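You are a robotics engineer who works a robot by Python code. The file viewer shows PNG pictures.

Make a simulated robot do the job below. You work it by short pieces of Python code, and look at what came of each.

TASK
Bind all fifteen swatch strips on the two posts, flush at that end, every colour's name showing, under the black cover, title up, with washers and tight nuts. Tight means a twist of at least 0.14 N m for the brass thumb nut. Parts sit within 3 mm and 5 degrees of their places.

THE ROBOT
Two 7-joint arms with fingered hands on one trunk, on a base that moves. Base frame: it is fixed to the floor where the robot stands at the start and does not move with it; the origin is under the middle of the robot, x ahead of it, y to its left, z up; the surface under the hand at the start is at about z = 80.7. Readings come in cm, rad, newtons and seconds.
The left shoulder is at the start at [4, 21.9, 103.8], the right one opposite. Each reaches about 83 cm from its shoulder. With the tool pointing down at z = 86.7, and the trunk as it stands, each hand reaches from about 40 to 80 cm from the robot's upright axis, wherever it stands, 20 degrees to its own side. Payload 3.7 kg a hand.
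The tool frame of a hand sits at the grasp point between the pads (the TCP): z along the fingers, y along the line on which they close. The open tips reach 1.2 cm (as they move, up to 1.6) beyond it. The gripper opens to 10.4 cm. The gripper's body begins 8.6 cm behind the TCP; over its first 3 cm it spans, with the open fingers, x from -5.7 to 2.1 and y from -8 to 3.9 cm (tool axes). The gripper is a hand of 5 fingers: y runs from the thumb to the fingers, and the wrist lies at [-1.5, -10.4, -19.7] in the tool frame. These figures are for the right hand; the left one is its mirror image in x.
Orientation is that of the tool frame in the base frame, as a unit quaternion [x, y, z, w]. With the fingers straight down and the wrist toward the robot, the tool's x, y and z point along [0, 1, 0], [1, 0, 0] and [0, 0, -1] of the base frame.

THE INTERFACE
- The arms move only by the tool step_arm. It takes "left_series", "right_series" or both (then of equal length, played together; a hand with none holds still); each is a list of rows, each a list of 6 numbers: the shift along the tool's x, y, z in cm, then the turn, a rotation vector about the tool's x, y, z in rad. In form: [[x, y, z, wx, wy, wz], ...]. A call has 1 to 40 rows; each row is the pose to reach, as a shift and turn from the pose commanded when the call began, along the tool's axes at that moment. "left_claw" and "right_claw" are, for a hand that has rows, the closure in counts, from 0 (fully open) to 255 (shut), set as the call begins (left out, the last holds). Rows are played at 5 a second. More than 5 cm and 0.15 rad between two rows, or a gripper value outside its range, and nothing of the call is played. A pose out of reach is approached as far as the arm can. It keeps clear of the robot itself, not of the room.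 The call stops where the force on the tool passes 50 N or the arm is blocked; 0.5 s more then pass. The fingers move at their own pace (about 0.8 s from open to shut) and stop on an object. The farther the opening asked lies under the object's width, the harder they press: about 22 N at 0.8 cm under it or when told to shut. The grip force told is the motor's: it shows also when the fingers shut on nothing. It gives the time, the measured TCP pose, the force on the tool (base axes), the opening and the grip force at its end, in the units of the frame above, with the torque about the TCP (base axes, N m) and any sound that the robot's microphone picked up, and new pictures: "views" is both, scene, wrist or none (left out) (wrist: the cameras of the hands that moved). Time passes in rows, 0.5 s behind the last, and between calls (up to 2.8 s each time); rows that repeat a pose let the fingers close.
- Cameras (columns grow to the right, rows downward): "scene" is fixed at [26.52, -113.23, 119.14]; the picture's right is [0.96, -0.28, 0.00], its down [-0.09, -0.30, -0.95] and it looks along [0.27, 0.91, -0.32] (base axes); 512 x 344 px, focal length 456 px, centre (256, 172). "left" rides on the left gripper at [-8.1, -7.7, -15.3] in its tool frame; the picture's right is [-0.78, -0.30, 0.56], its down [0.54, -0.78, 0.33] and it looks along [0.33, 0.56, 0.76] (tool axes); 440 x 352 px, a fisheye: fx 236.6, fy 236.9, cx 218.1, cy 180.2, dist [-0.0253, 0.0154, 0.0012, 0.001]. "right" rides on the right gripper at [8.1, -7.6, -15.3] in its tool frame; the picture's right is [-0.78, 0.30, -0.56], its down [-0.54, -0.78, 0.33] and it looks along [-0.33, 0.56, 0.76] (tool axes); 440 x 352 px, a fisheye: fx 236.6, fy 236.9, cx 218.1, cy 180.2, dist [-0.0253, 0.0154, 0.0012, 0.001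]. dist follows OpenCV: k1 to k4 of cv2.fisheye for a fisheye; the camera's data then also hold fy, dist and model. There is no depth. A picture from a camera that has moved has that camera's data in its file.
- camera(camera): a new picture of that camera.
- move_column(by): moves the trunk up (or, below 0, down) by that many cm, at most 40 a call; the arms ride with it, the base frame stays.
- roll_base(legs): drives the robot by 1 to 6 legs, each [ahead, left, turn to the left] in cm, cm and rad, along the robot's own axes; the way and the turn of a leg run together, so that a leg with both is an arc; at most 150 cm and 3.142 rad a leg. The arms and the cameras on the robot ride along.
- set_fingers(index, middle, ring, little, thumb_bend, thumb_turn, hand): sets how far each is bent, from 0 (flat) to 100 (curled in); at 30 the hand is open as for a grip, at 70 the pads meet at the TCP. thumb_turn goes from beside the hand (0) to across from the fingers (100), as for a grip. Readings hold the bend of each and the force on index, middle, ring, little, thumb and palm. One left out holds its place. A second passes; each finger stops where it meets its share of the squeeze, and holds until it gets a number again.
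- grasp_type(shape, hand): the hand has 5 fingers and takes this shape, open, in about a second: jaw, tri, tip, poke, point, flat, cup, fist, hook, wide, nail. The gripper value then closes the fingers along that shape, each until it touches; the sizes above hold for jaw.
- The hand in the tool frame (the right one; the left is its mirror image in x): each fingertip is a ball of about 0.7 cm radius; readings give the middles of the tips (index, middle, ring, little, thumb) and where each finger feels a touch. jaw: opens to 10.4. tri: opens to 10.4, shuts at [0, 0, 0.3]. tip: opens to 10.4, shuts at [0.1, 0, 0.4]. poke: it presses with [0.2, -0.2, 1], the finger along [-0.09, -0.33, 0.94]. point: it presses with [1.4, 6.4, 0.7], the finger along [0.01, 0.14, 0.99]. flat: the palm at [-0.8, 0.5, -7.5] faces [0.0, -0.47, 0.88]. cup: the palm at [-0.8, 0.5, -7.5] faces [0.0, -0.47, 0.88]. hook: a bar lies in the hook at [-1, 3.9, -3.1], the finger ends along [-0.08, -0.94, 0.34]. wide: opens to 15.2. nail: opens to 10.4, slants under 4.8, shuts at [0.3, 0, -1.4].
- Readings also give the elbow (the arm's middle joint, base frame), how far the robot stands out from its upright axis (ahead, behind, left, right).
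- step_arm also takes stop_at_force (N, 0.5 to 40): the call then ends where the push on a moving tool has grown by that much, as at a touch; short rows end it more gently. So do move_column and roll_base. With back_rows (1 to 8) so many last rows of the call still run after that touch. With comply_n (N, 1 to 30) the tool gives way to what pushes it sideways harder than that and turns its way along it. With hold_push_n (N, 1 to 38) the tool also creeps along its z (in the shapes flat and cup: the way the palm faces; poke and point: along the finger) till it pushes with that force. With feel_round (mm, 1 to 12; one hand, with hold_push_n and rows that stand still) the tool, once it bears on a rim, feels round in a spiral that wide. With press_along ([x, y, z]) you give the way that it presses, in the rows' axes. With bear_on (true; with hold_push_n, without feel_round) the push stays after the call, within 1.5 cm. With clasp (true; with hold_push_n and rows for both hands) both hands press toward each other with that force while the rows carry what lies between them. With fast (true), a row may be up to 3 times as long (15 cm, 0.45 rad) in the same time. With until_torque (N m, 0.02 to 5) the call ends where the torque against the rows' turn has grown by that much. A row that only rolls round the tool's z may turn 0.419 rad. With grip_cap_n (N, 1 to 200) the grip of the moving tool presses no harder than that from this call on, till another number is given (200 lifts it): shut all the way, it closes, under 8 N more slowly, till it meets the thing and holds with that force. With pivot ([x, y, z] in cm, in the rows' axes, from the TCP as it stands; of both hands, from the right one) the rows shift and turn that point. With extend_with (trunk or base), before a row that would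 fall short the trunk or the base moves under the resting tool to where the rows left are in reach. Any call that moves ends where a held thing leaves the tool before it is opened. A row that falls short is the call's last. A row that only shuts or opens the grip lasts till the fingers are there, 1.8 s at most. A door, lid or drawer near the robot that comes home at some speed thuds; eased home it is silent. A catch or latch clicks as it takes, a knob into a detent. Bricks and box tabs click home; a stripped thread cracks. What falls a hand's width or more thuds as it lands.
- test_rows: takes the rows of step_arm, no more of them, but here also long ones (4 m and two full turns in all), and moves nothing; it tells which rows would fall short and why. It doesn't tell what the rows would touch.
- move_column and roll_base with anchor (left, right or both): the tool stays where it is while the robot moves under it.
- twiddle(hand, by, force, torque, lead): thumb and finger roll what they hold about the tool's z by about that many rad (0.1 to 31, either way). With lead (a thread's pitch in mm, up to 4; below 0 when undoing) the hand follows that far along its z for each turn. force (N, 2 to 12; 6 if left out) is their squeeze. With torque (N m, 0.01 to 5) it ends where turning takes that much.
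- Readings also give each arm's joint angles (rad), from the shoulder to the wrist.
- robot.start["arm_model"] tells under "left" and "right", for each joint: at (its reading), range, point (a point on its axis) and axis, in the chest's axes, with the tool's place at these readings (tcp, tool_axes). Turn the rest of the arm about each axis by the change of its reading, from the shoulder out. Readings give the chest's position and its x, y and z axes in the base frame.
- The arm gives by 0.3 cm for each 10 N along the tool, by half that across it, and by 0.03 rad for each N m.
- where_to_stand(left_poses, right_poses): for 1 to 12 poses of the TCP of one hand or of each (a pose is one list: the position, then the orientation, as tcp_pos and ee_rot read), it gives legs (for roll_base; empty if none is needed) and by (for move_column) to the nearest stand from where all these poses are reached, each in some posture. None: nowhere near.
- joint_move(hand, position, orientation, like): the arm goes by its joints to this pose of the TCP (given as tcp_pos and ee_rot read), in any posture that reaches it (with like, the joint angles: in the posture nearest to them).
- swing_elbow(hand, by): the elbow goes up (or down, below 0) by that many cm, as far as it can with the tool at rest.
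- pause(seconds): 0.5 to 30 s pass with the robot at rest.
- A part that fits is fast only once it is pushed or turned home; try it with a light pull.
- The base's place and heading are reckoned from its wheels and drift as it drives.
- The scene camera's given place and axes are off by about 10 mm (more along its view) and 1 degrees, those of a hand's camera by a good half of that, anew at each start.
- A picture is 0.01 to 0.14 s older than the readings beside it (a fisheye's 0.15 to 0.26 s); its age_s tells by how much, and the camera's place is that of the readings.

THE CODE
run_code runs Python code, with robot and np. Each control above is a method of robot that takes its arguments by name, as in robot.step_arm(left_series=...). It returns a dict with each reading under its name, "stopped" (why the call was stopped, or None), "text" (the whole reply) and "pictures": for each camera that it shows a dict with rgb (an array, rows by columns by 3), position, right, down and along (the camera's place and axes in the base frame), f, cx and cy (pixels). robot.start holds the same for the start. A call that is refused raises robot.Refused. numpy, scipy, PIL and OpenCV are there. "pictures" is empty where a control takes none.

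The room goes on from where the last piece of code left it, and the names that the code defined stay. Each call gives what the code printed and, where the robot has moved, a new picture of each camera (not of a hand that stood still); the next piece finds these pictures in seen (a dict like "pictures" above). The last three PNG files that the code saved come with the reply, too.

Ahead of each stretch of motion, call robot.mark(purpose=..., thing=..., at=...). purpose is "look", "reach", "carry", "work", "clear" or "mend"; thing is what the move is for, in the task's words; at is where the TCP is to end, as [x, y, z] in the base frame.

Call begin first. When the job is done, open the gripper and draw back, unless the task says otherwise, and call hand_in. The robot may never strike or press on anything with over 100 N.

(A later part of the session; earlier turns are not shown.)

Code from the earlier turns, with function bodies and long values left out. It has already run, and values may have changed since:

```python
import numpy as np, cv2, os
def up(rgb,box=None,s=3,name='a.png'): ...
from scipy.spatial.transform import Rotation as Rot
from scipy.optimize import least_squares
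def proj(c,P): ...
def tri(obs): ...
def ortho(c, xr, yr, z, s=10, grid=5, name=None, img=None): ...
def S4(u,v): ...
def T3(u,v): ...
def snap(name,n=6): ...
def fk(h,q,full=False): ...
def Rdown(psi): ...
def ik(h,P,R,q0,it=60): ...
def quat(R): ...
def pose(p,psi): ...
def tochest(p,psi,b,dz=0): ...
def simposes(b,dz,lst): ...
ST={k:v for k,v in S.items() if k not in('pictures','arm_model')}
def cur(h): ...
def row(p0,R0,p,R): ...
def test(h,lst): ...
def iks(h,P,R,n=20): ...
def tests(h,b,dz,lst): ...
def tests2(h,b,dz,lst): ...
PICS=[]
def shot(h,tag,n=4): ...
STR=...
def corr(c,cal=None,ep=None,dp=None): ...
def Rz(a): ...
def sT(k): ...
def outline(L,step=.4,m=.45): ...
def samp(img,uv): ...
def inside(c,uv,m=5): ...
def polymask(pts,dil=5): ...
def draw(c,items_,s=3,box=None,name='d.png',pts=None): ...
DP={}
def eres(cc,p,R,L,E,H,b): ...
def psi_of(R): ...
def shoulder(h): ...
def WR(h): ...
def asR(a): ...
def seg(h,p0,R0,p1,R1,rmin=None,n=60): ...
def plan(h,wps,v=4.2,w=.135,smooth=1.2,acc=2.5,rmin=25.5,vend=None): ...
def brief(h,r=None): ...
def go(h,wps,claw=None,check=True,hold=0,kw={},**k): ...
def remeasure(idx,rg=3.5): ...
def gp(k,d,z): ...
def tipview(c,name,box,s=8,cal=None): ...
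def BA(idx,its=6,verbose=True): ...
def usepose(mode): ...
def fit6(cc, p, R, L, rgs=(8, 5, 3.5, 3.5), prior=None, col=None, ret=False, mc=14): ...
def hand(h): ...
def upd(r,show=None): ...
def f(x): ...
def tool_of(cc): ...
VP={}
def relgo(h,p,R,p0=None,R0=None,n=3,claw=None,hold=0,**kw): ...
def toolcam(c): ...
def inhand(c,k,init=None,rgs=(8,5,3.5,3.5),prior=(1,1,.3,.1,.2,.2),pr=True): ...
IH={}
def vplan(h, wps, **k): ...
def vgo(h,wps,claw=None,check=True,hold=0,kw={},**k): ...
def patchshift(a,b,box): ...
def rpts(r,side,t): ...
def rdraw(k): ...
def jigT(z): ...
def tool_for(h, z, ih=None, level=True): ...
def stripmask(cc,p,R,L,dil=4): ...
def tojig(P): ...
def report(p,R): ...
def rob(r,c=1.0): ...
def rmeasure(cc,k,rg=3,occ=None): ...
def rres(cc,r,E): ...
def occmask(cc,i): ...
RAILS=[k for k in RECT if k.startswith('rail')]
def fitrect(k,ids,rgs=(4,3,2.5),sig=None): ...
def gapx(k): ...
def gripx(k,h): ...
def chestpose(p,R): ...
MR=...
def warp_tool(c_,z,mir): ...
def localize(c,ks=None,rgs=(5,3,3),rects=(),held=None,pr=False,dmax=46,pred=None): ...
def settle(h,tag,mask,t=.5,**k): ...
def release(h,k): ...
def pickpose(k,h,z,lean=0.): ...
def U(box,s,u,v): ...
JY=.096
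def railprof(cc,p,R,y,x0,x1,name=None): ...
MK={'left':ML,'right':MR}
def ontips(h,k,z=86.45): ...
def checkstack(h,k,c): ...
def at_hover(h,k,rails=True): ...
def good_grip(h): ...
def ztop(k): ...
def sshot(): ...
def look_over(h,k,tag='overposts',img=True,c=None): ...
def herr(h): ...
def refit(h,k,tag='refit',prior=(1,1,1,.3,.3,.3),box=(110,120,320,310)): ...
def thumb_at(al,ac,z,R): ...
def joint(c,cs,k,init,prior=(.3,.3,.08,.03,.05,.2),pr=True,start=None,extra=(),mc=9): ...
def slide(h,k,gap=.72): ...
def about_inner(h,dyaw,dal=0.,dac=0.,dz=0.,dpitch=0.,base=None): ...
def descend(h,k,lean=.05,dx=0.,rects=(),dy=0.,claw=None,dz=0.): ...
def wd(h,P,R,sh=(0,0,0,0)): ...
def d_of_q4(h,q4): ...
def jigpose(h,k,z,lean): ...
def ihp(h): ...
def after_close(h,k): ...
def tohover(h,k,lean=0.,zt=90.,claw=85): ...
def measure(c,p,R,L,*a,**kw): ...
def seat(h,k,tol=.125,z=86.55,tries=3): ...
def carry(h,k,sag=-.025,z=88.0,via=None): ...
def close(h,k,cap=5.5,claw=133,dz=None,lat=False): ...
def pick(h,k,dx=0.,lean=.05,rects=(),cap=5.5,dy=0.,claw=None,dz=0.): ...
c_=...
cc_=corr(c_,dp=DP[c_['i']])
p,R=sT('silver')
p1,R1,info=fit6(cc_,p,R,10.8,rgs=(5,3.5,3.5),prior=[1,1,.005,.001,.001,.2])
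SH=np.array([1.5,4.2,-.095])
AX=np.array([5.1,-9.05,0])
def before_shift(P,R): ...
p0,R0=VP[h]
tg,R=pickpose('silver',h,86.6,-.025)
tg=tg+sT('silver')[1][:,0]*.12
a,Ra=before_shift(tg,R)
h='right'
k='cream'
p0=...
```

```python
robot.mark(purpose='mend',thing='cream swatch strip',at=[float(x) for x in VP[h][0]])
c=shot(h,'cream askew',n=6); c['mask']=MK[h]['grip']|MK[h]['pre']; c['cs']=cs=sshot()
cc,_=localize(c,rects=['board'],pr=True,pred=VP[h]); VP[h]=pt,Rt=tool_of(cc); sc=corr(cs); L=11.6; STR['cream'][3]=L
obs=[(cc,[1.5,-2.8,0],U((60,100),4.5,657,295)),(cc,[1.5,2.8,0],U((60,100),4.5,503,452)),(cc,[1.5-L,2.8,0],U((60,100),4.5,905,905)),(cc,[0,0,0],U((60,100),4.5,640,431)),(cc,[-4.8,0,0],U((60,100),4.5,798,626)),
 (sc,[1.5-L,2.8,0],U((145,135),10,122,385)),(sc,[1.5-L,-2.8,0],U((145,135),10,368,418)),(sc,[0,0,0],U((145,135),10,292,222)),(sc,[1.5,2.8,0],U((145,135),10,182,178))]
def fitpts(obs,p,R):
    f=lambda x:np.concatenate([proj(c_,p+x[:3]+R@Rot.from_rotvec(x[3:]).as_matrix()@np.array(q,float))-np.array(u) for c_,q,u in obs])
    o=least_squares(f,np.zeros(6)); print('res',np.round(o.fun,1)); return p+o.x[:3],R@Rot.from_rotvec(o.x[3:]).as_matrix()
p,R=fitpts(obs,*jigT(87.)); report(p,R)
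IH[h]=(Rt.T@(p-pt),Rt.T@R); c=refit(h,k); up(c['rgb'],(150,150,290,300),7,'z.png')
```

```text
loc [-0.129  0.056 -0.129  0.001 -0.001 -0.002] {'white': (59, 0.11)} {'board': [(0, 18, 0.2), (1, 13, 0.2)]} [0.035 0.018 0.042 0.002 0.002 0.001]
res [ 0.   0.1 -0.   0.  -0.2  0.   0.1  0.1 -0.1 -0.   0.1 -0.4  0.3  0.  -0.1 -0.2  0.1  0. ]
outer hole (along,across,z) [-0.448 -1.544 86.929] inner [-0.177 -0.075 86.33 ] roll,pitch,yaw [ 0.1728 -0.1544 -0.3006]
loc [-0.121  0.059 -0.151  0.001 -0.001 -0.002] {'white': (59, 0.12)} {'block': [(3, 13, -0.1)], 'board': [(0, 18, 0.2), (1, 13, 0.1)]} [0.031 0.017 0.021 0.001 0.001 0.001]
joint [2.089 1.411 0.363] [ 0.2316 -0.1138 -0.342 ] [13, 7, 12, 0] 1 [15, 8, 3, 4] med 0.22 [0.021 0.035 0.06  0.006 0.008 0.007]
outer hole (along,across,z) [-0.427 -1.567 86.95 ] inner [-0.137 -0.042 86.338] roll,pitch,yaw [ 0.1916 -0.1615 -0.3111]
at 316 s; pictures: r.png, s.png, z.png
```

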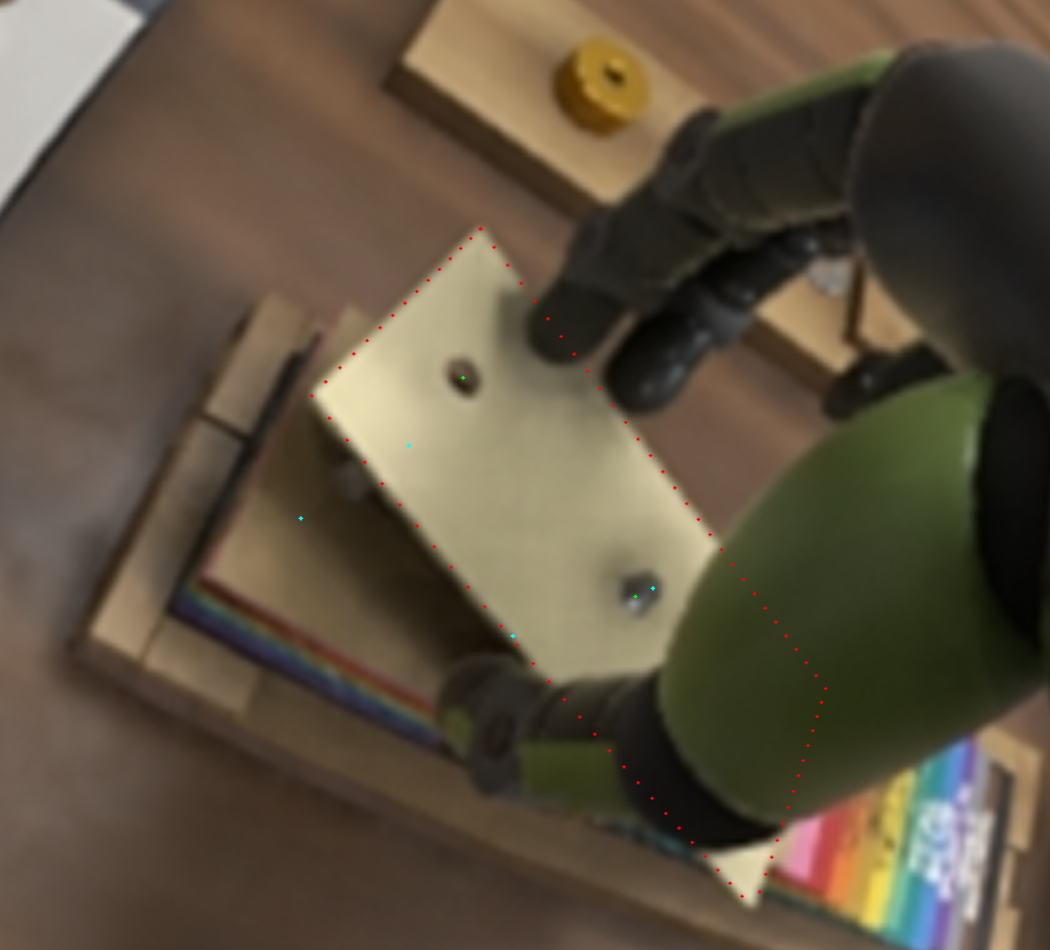

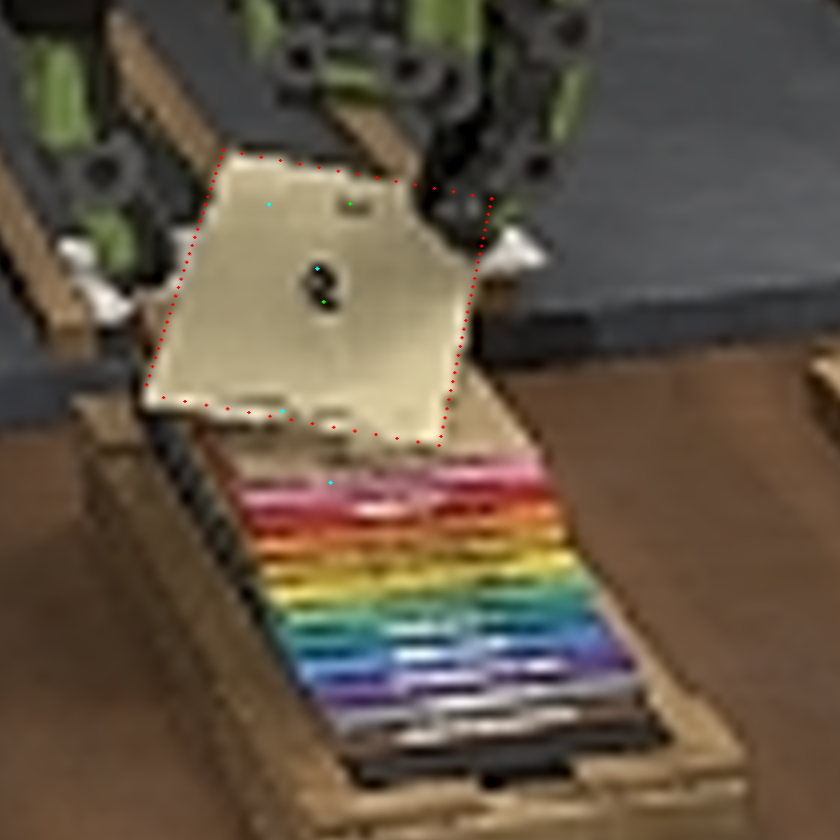

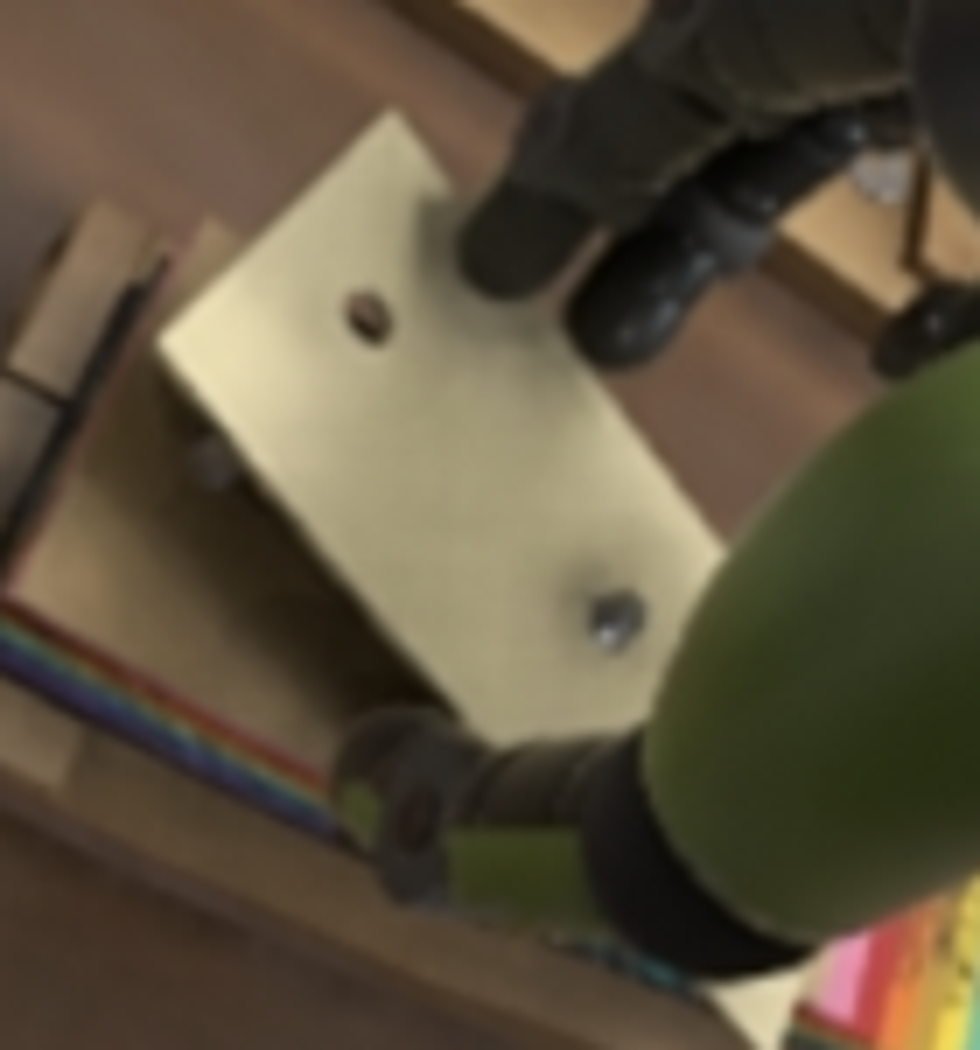

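```python
pt,Rt=VP[h]; P,Rj=jigT(0); Rn=Rdown(JY); th=np.array([-.04,-4.3,.3])
def thumb_at(al,ac,z,R): return P+Rj@[al,ac,z]-R@th
a=thumb_at(-8.85,1.22,87.0,Rn); b=thumb_at(-8.85,1.22,86.2,Rn)
robot.mark(purpose='mend',thing='cream swatch strip',at=[float(x) for x in b])
W=(pt+Rt@IH[h][0],Rt@IH[h][1])
vgo(h,[(pt+[0,0,1.2],Rt),((a[0],a[1],88.4),Rn),(a,Rn),(b,Rn)],v=1.5,w=.04,smooth=.4,acc=2,claw=85,hold=1,kw=dict(stop_at_force=2.5)); hand(h)
pt,Rt=VP[h]; IH[h]=(Rt.T@(W[0]-pt),Rt.T@W[1]); c=refit(h,k)
print('thumb',np.round(tojig(VP[h][0]+VP[h][1]@np.array(ST['right_fingertips'][4])),2))
```

```text
right t 321.6 p [ 39.62 -12.16  86.65] psi 0.0991 tilt [0.006 0.   ] F [-0.3, 0.7, -0.5] gap 6.75 grip 0.1 q [ 1.96  0.42 -1.77  2.4  -1.99  1.48 -1.21] chest z 103.29
{'tcp_pos': [39.62, -12.16, 86.65], 'force': [-0.3, 0.7, -0.5], 'finger_gap': 6.75, 'grasp_force': 0.1, 'bend': [43.0, 44.0, 95.0, 96.0, 45.0, 99.0], 'finger forces': [0.0, 0.1, 0.1, 0.0, 0.0, 0.1], 'fingertips': [[0.95, 4.23, 0.35], [-0.85, 4.21, 0.31], [-2.48, -0.7, -5.55], [-3.66, -0.75, -6.16], [0.0, -4.27, 0.33]]}
loc [-0.21   0.012  0.051 -0.002 -0.002 -0.005] {'white': (46, 0.16)} {'block': [(0, 11, -2.5), (2, 6, 0.0), (3, 10, 0.1)], 'board': [(0, 32, 0.2), (1, 32, 0.1), (2, 16, 0.2)]} [0.021 0.015 0.015 0.001 0.001 0.001]
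joint [ 8.291 -1.409 -0.592] [-0.0397 -0.2042 -0.346 ] [27, 26, 12, 2] 2 [0, 20, 7, 7] med 0.21 [0.009 0.019 0.043 0.007 0.006 0.003]
outer hole (along,across,z) [-0.469 -1.628 87.196] inner [-0.081 -0.029 86.194] roll,pitch,yaw [-0.0412 -0.208  -0.3474]
thumb [-8.75  1.24 86.24]
at 322 s; pictures: scene, right, r.png, s.png
```

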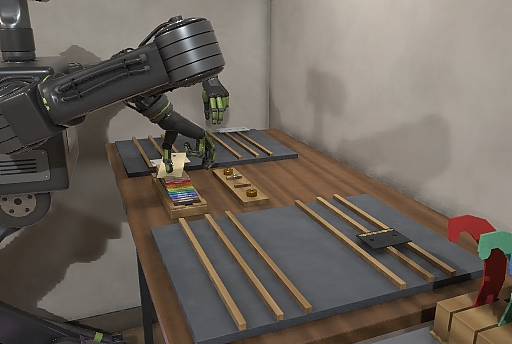

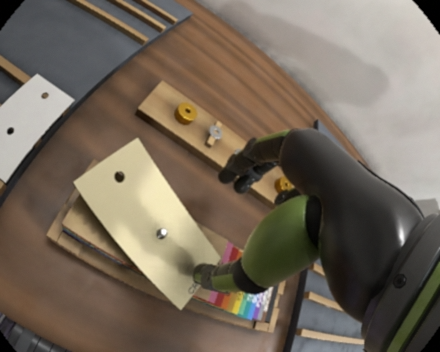

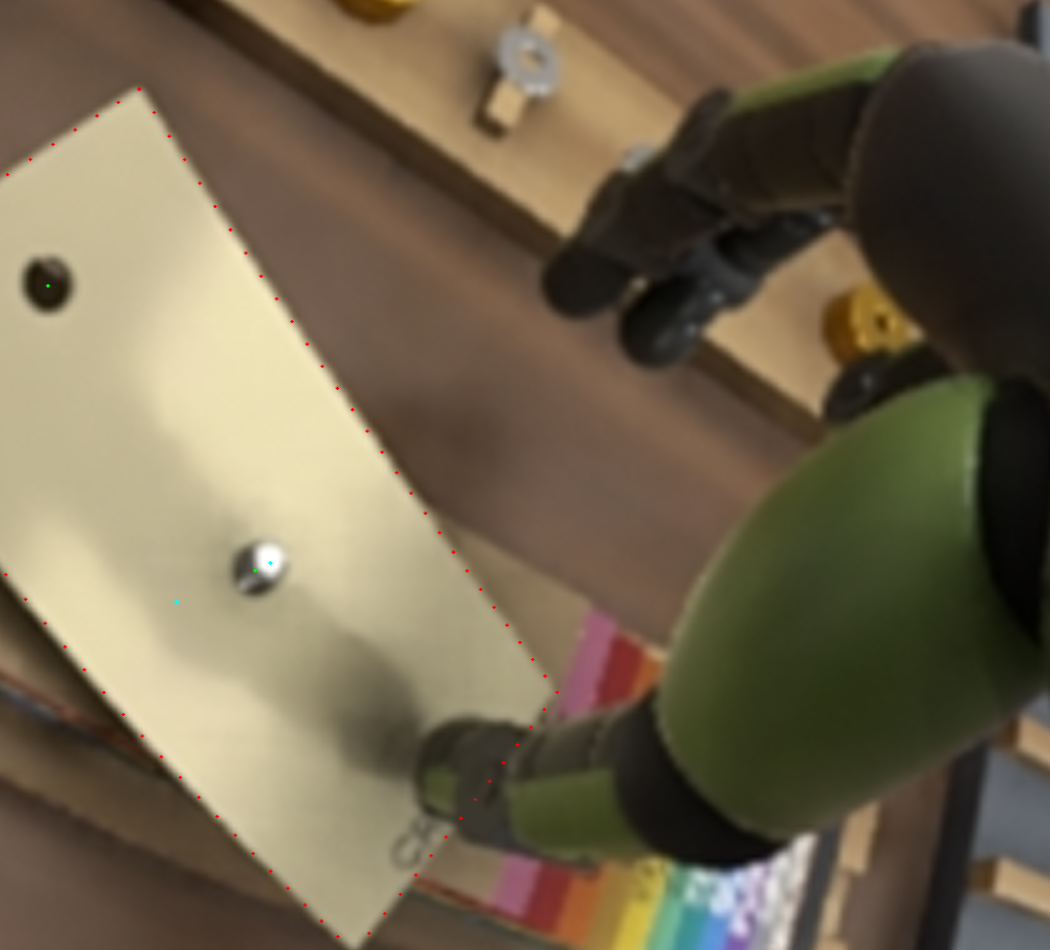

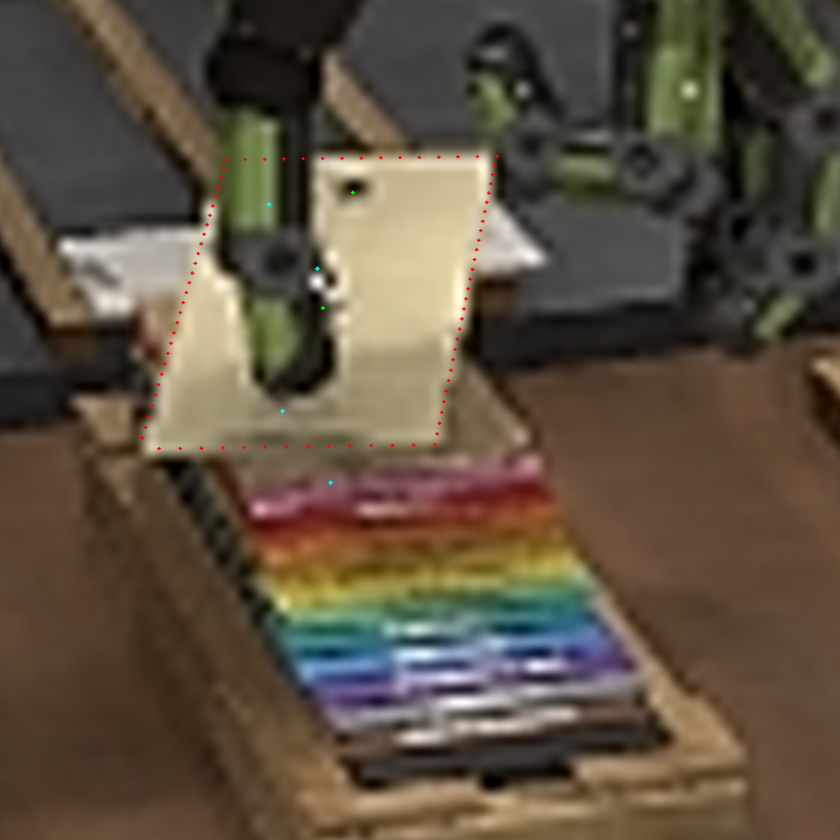

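```python
pt,Rt=VP[h]; t0=tojig(pt+Rt@np.array(ST['right_fingertips'][4])); v=t0[:2]-[-4.8,0]; r0=np.linalg.norm(v); a0=np.arctan2(-v[1],-v[0]); print(r0,a0)
rows=[[0.]*6]*3; n=9
for i in range(1,n+1):
    a_=a0+(.095-a0)*i/n; r_=r0+(3.9-r0)*min(1,i/6); d=np.array([-4.8-r_*np.cos(a_),-r_*np.sin(a_)])-t0[:2]
    rows.append([float(x) for x in row(pt,Rt,pt+Rj@[*d,0],Rt)])
W=(pt+Rt@IH[h][0],Rt@IH[h][1])
r=upd(robot.step_arm(right_series=rows,hold_push_n=2.5)); print(r['text'][:300]); hand(h)
VP[h]=(pt+Rj@[*d,-.2],Rt)
c=shot(h,'swung'); c['mask']=MR['pre']|MR['grip']; checkstack(h,k,c)
```

```text
4.143031506406468 -0.30490697015588686
t: 324.4
left_tcp_pos: [55.26, 39.48, 86.7]
left_ee_rot: [0.995, 0.094, -0.011, 0.011]
left_force: [0.3, 0.2, 0.3]
left_torque: [-0.02, 0.01, -0.01]
left_finger_gap: 7.13
left_grasp_force: 0.0
left_shape: tri
left_bend: [43.0, 43.0, 95.0, 96.0, 42.0, 99.0]
left_finger forces: [0.1, 0.1, 0.0, 0.0, 0.
{'tcp_pos': [41.27, -11.79, 86.33], 'force': [-0.6, -0.9, 1.8], 'finger_gap': 6.78, 'grasp_force': 0.1, 'bend': [43.0, 44.0, 95.0, 96.0, 45.0, 99.0], 'finger forces': [0.0, 0.0, 0.1, 0.0, 0.8, 0.0], 'fingertips': [[0.95, 4.23, 0.35], [-0.85, 4.21, 0.31], [-2.48, -0.7, -5.55], [-3.66, -0.75, -6.16], [-0.11, -4.38, 0.28]], 'touch': [None, None, None, None, [0.37, -4.74, 1.01]]}
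outer hole (along,across,z) [ 0.315 -0.046 85.297] inner [ 0.316  0.064 85.302] roll,pitch,yaw [-0.0003  0.0011 -0.0229]
expected z 85.13 {'n': [17, 16, 4, 1], 'holes': 0, 'med': 0.42, 'sd': array([0.012, 0.038, 0.141, 0.01 , 0.018, 0.004])}
at 332 s; pictures: scene, right, s.png, r.png
```

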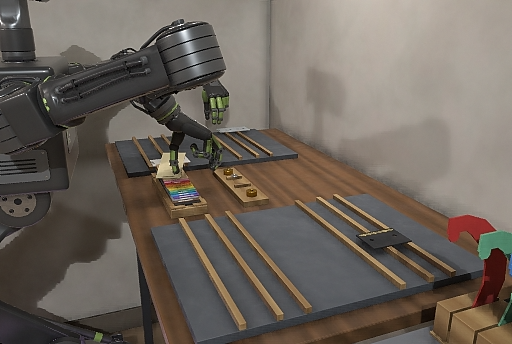

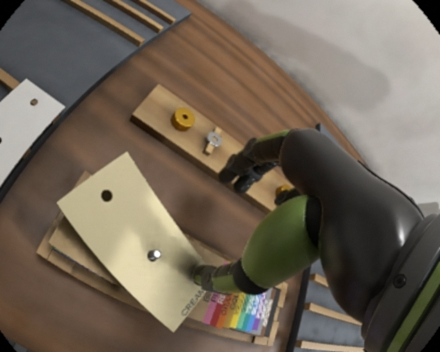

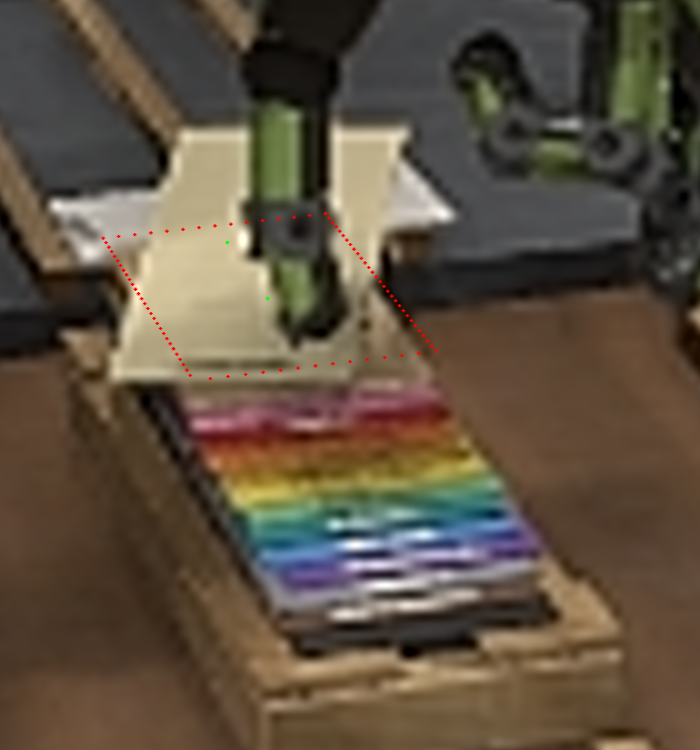

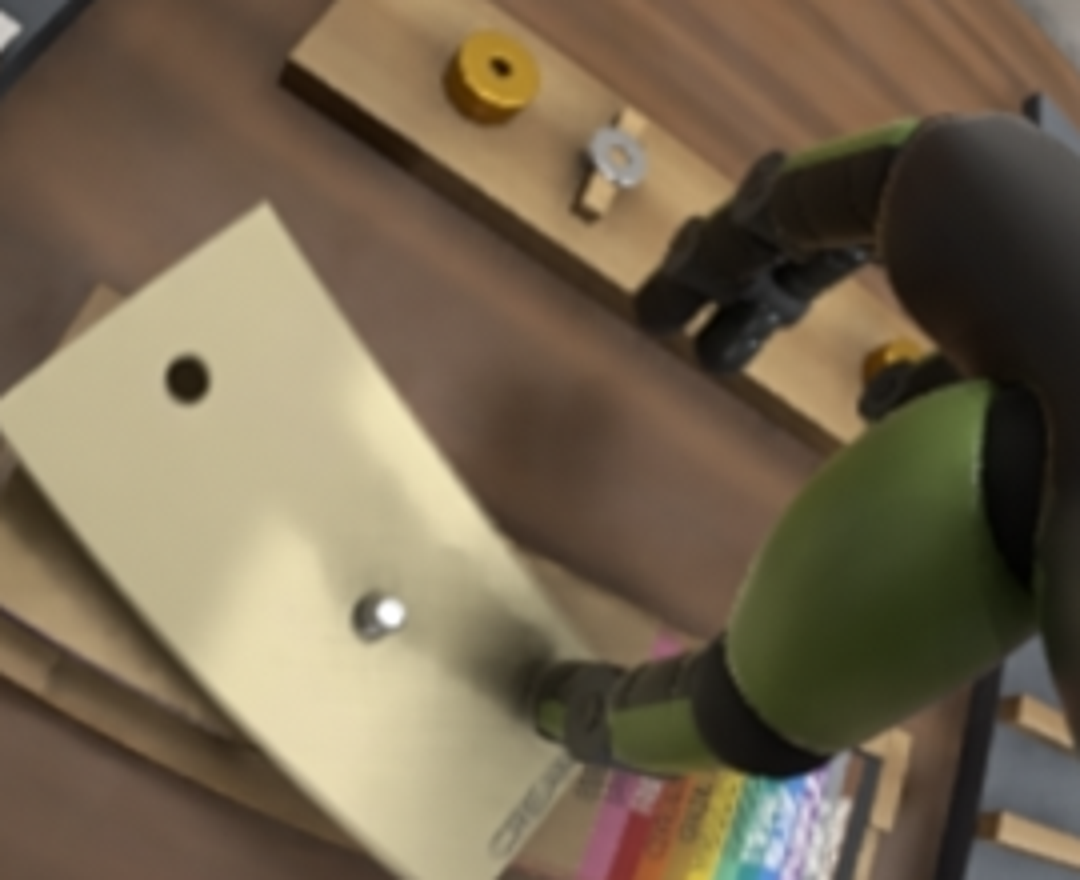

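```python
pt,Rt=VP[h]; Rn=Rdown(JY-.12); th=np.array([0,-4.98,.27])
a=thumb_at(-7.0,5.1,86.9,Rn); b=thumb_at(-7.0,5.1,85.5,Rn)
robot.mark(purpose='mend',thing='cream swatch strip',at=[float(x) for x in b])
vgo(h,[(pt+[0,0,1.3],Rt),((a[0],a[1],87.6),Rn),(b,Rn)],v=1.5,w=.04,smooth=.35,acc=2,claw=50,hold=1,kw=dict(stop_at_force=3)); hand(h)
pt,Rt=VP[h]; IH[h]=(Rt.T@(W[0]-pt),Rt.T@W[1]); c=refit(h,k,box=(80,120,320,330))
print('tips',np.round([tojig(VP[h][0]+VP[h][1]@np.array(t)) for t in ST['right_fingertips']],2))
```

```text
STOPPED: stopped in row 1 (right hand): the force on the tool changed by as much as was asked; the commanded pose now lies on the row's line, as far along as the tool got
right t 334.2 p [ 41.26 -11.8   86.35] psi 0.1004 tilt [-0.002  0.004] F [0.6, 0.1, 1.0] gap 8.69 grip 0.1 q [ 1.94  0.43 -1.79  2.35 -2.    1.46 -1.26] chest z 103.29
{'tcp_pos': [41.26, -11.8, 86.35], 'force': [0.6, 0.1, 1.0], 'finger_gap': 8.69, 'grasp_force': 0.1, 'bend': [38.0, 38.0, 95.0, 96.0, 36.0, 98.0], 'finger forces': [0.0, 0.1, 0.1, 0.0, 0.0, 0.1], 'fingertips': [[0.82, 4.85, 0.39], [-0.79, 4.83, 0.39], [-2.48, -0.7, -5.55], [-3.66, -0.75, -6.16], [0.01, -5.01, 0.4]]}
loc [-0.184  0.123 -0.189 -0.002  0.    -0.002] {'white': (38, 0.16)} {'block': [(1, 31, -0.1), (2, 9, -0.0), (3, 14, 0.1)], 'board': [(0, 30, 0.2), (1, 30, 0.4), (2, 16, -0.1)]} [0.012 0.013 0.012 0.001 0.001 0.001]
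joint [ 8.31  -3.179 -1.097] [-0.0496 -0.2141 -0.351 ] [27, 21, 12, 3] 2 [1, 17, 5, 3] med 0.13 [0.011 0.016 0.055 0.011 0.007 0.002]
outer hole (along,across,z) [-0.39  -1.481 87.182] inner [ 0.005  0.126 86.16 ] roll,pitch,yaw [-0.0446 -0.2117 -0.3499]
tips [[ -7.87  -9.51  85.66]
 [ -9.48  -9.5   85.67]
 [-11.17  -4.    91.64]
 [-12.35  -3.96  92.25]
 [ -8.7    0.34  85.71]]
at 340 s; pictures: scene, right, r.png, s.png
```

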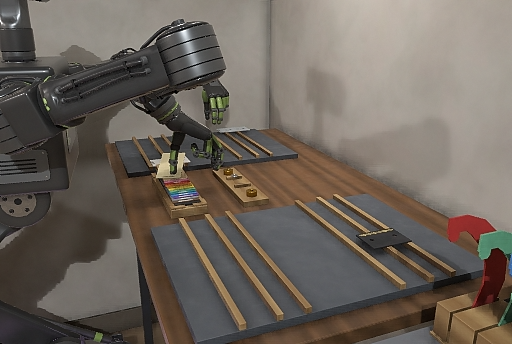

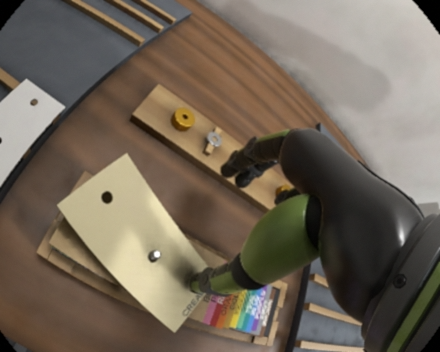

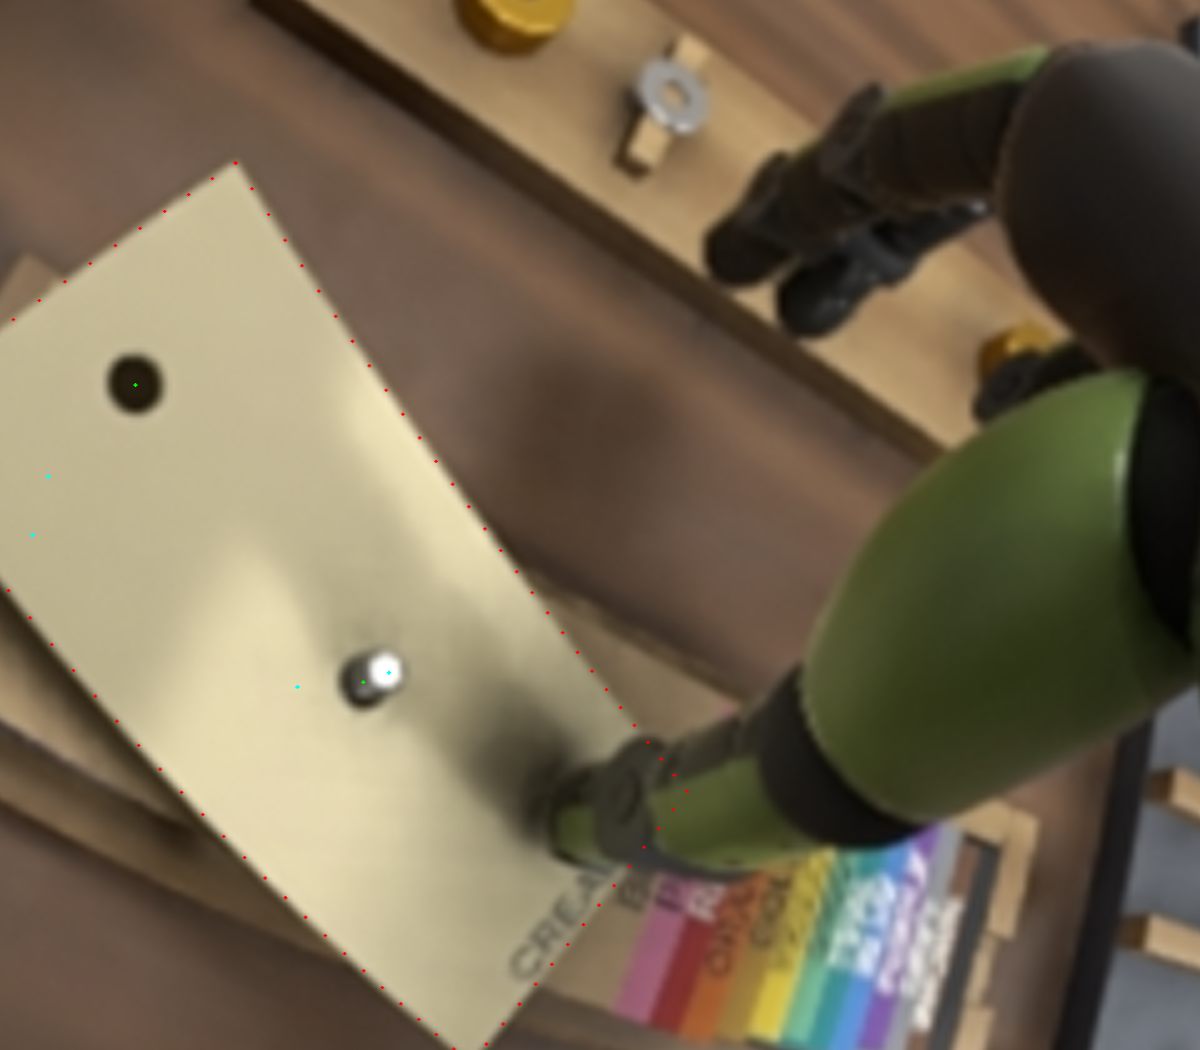

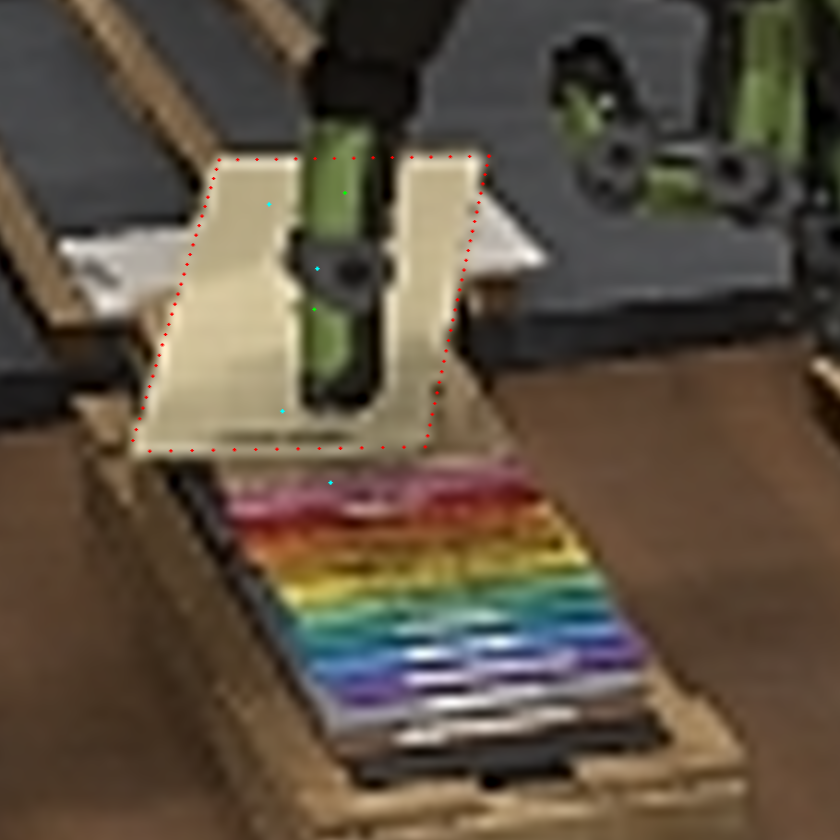

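```python
pt,Rt=VP[h]; W=(pt+Rt@IH[h][0],Rt@IH[h][1]); th=np.array([0,-5.0,.36])
a=thumb_at(-7.0,5.25,86.9,Rn); b=thumb_at(-7.0,5.25,85.5,Rn)
vgo(h,[(pt+[0,0,1.4],Rt),((a[0],a[1],87.6),Rn),(b,Rn)],v=1.5,w=.04,smooth=.3,acc=2,hold=1); hand(h)
pt,Rt=VP[h]; IH[h]=(Rt.T@(W[0]-pt),Rt.T@W[1]); c=refit(h,k,box=(80,120,320,330))
print('tips',np.round([tojig(VP[h][0]+VP[h][1]@np.array(t)) for t in ST['right_fingertips']],2))
```

```text
right t 341.7 p [ 36.29 -11.23  85.93] psi -0.0255 tilt [-0.    -0.003] F [0.3, -0.8, -0.3] gap 8.61 grip 0.1 q [ 1.96  0.28 -1.75  2.45 -1.92  1.62 -0.93] chest z 103.29
{'tcp_pos': [36.29, -11.23, 85.93], 'force': [0.3, -0.8, -0.3], 'finger_gap': 8.61, 'grasp_force': 0.1, 'bend': [38.0, 38.0, 95.0, 96.0, 37.0, 98.0], 'finger forces': [0.0, 0.1, 0.0, 0.0, 0.1, 0.0], 'fingertips': [[0.82, 4.85, 0.39], [-0.79, 4.83, 0.39], [-2.48, -0.7, -5.55], [-3.66, -0.75, -6.16], [-0.05, -4.99, 0.34]]}
loc [-0.12   0.178  0.127 -0.001 -0.    -0.001] {'white': (51, 0.15)} {'block': [(0, 5, -2.1), (2, 10, 0.3), (3, 6, 0.2)], 'board': [(0, 42, 0.2), (1, 30, 0.1), (2, 16, -0.0)]} [0.023 0.014 0.02  0.001 0.001 0.001]
joint [ 7.272  0.841 -1.174] [-0.0159 -0.2213 -0.2196] [21, 20, 12, 3] 2 [5, 9, 1, 7] med 0.22 [0.01  0.047 0.077 0.009 0.007 0.005]
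outer hole (along,across,z) [-0.437 -1.393 87.264] inner [-0.047  0.182 86.213] roll,pitch,yaw [-0.0332 -0.2198 -0.3416]
tips [[ -7.33  -4.59  85.72]
 [ -8.93  -4.37  85.72]
 [ -9.92   1.35  91.64]
 [-11.08   1.54  92.25]
 [ -6.99   5.29  85.74]]
at 342 s; pictures: scene, right, r.png, s.png
```

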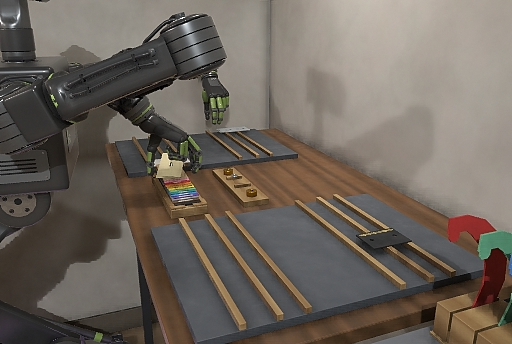

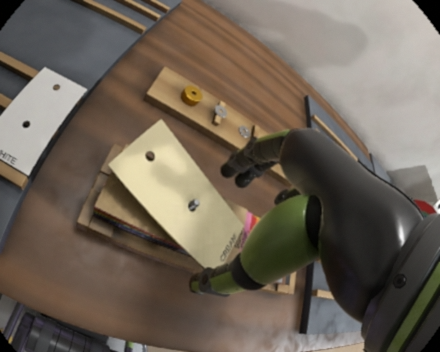

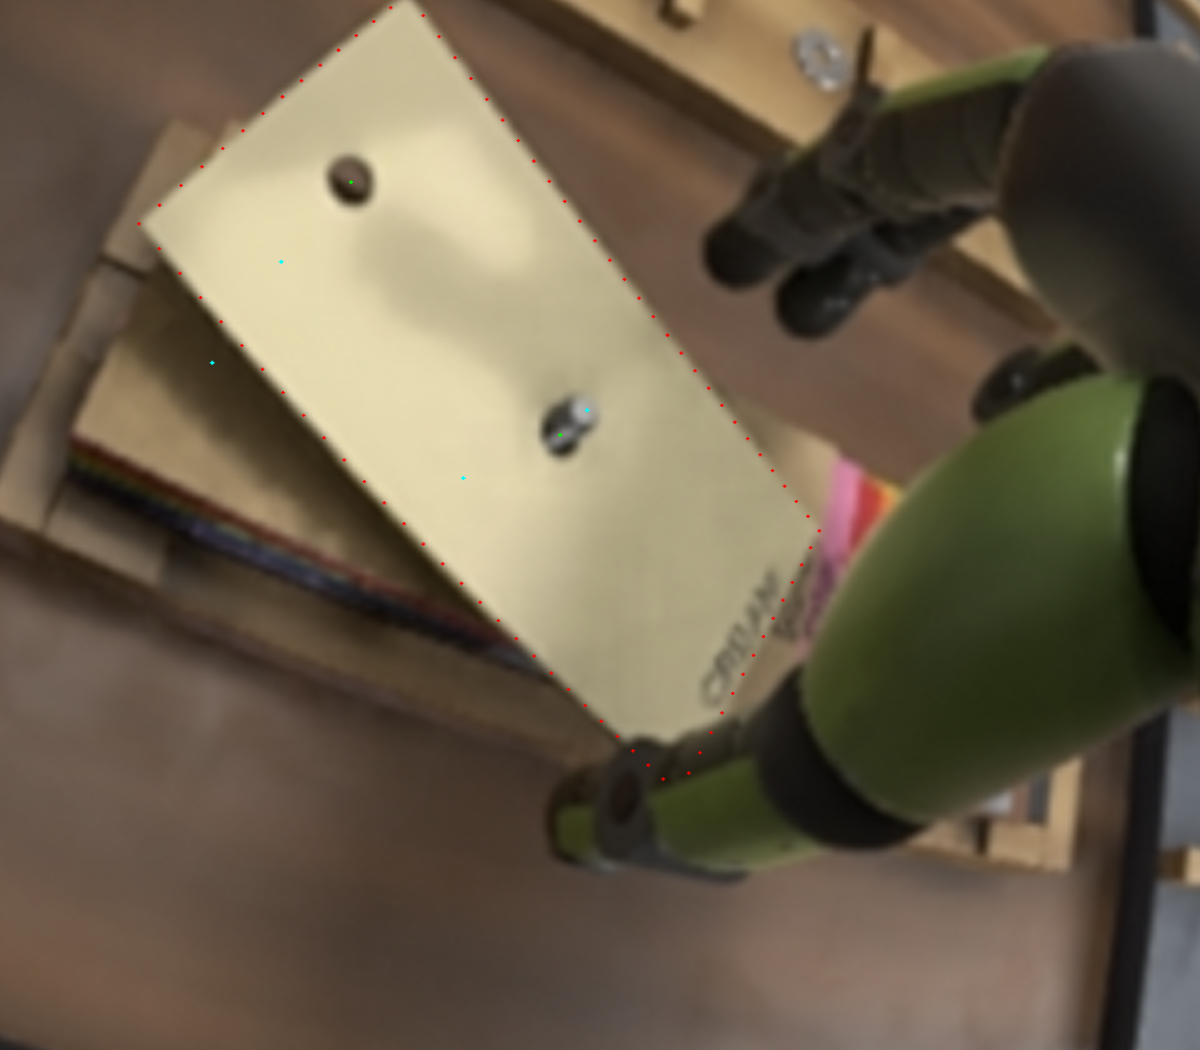

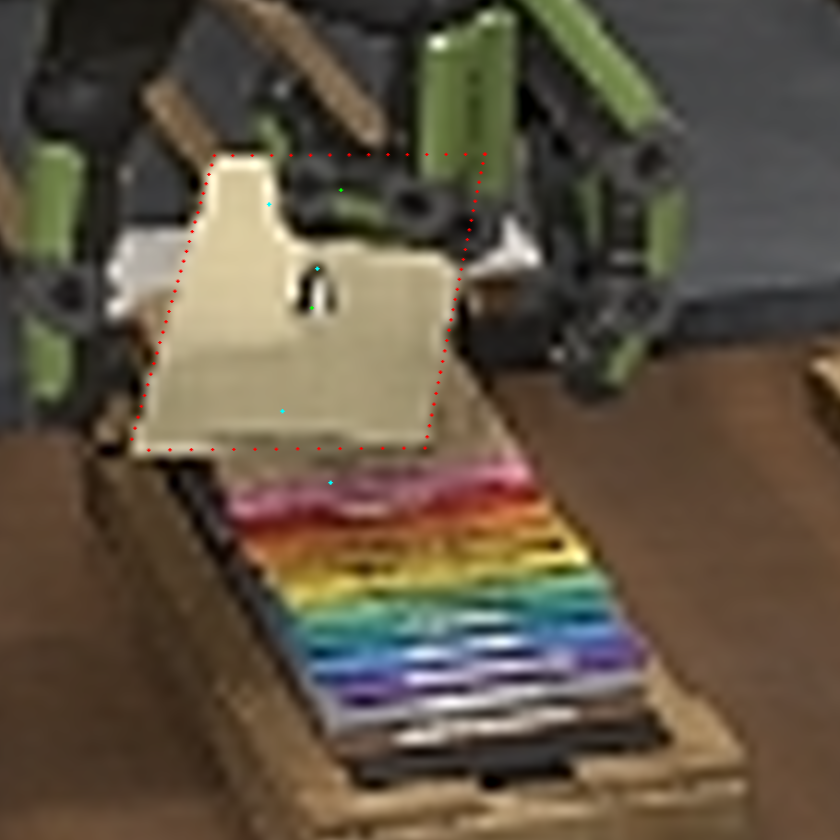

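```python
pt,Rt=VP[h]; W=(pt+Rt@IH[h][0],Rt@IH[h][1]); t0=tojig(pt+Rt@np.array(ST['right_fingertips'][4]))
path=np.array([t0,[-7.35,4.9,85.56],[-7.75,4.5,85.52],[-8.0,4.15,85.52],[-8.15,3.88,85.52],[-8.15,3.68,85.52],[-8.1,3.52,85.52],[-8.03,3.38,85.52],[-7.97,3.25,85.52],[-7.93,3.14,85.52]])
rows=[[float(x) for x in row(pt,Rt,pt+Rj@(q-t0),Rt)] for q in path[1:]]; rows+=[rows[-1]]
r=upd(robot.step_arm(right_series=rows,stop_at_force=4)); hand(h)
VP[h]=(pt+Rj@(path[-1]-t0),Rt)
c=shot(h,'pushed'); c['mask']=MR['pre']|MR['grip']; checkstack(h,k,c)
```

```text
{'tcp_pos': [38.36, -11.97, 85.9], 'force': [-0.7, -0.6, -0.1], 'finger_gap': 8.61, 'grasp_force': 0.1, 'bend': [38.0, 38.0, 95.0, 96.0, 37.0, 98.0], 'finger forces': [0.0, 0.0, 0.1, 0.0, 0.0, 0.0], 'fingertips': [[0.82, 4.85, 0.39], [-0.79, 4.83, 0.39], [-2.5, -0.67, -5.45], [-3.66, -0.75, -6.16], [-0.05, -4.99, 0.34]]}
outer hole (along,across,z) [ 0.184  0.184 85.192] inner [ 0.212  0.341 85.687] roll,pitch,yaw [ 0.0029  0.1033 -0.033 ]
expected z 85.13 {'n': [16, 21, 12, 2], 'holes': 0, 'med': 0.68, 'sd': array([0.027, 0.029, 0.158, 0.011, 0.023, 0.007])}
at 350 s; pictures: scene, right, s.png, r.png
```

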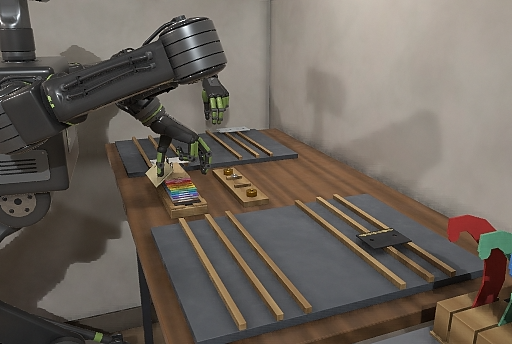

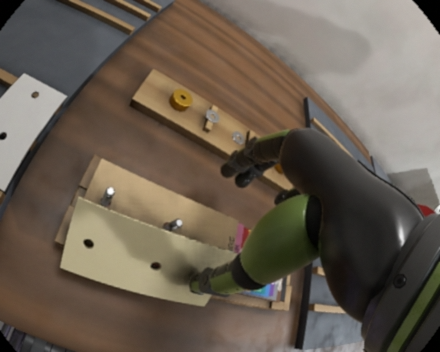

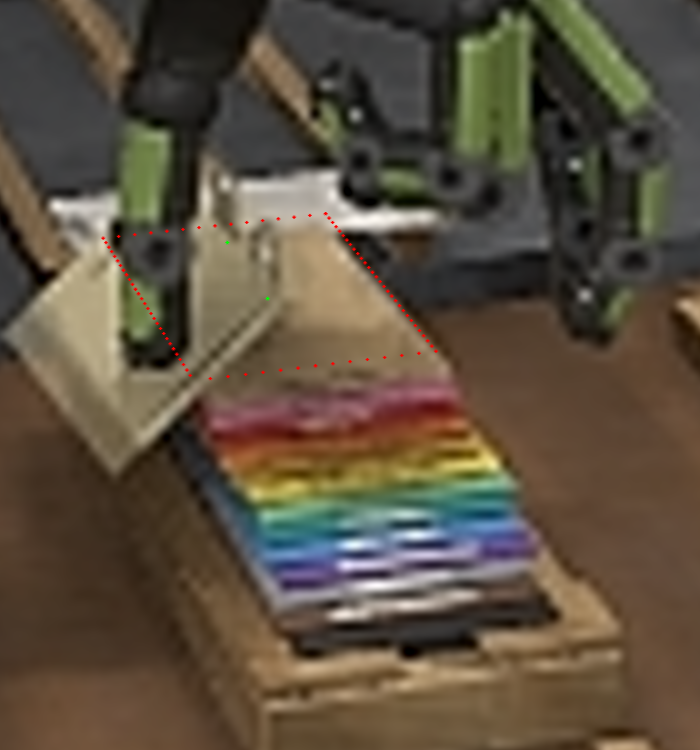

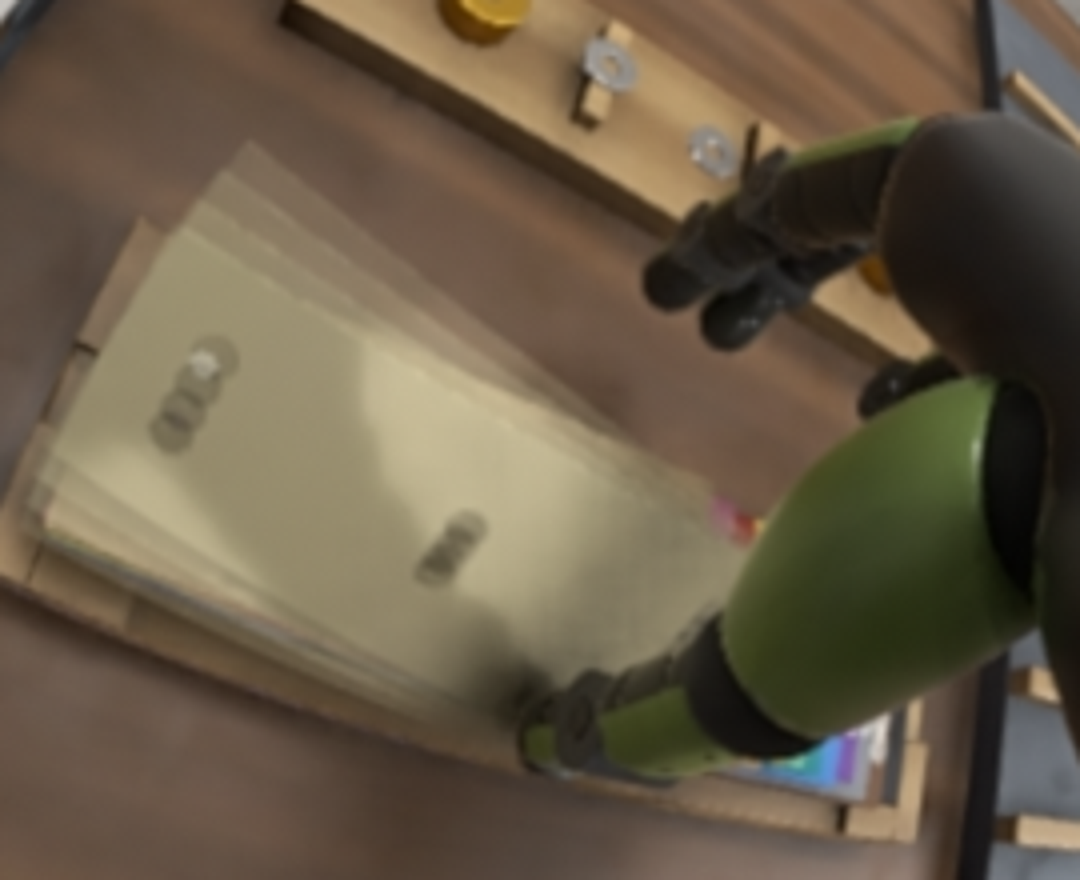

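```python
r1=robot.camera(camera='right'); r2=robot.camera(camera='scene'); print(r1['text'][:200],r2['text'][:200])
up(r1['pictures']['right']['rgb'],(0,60,440,352),2.6,'r.png'); up(r2['pictures']['scene']['rgb'],(100,120,240,240),7,'s.png')
```

```text
taken taken
at 350 s; pictures: r.png, s.png
```

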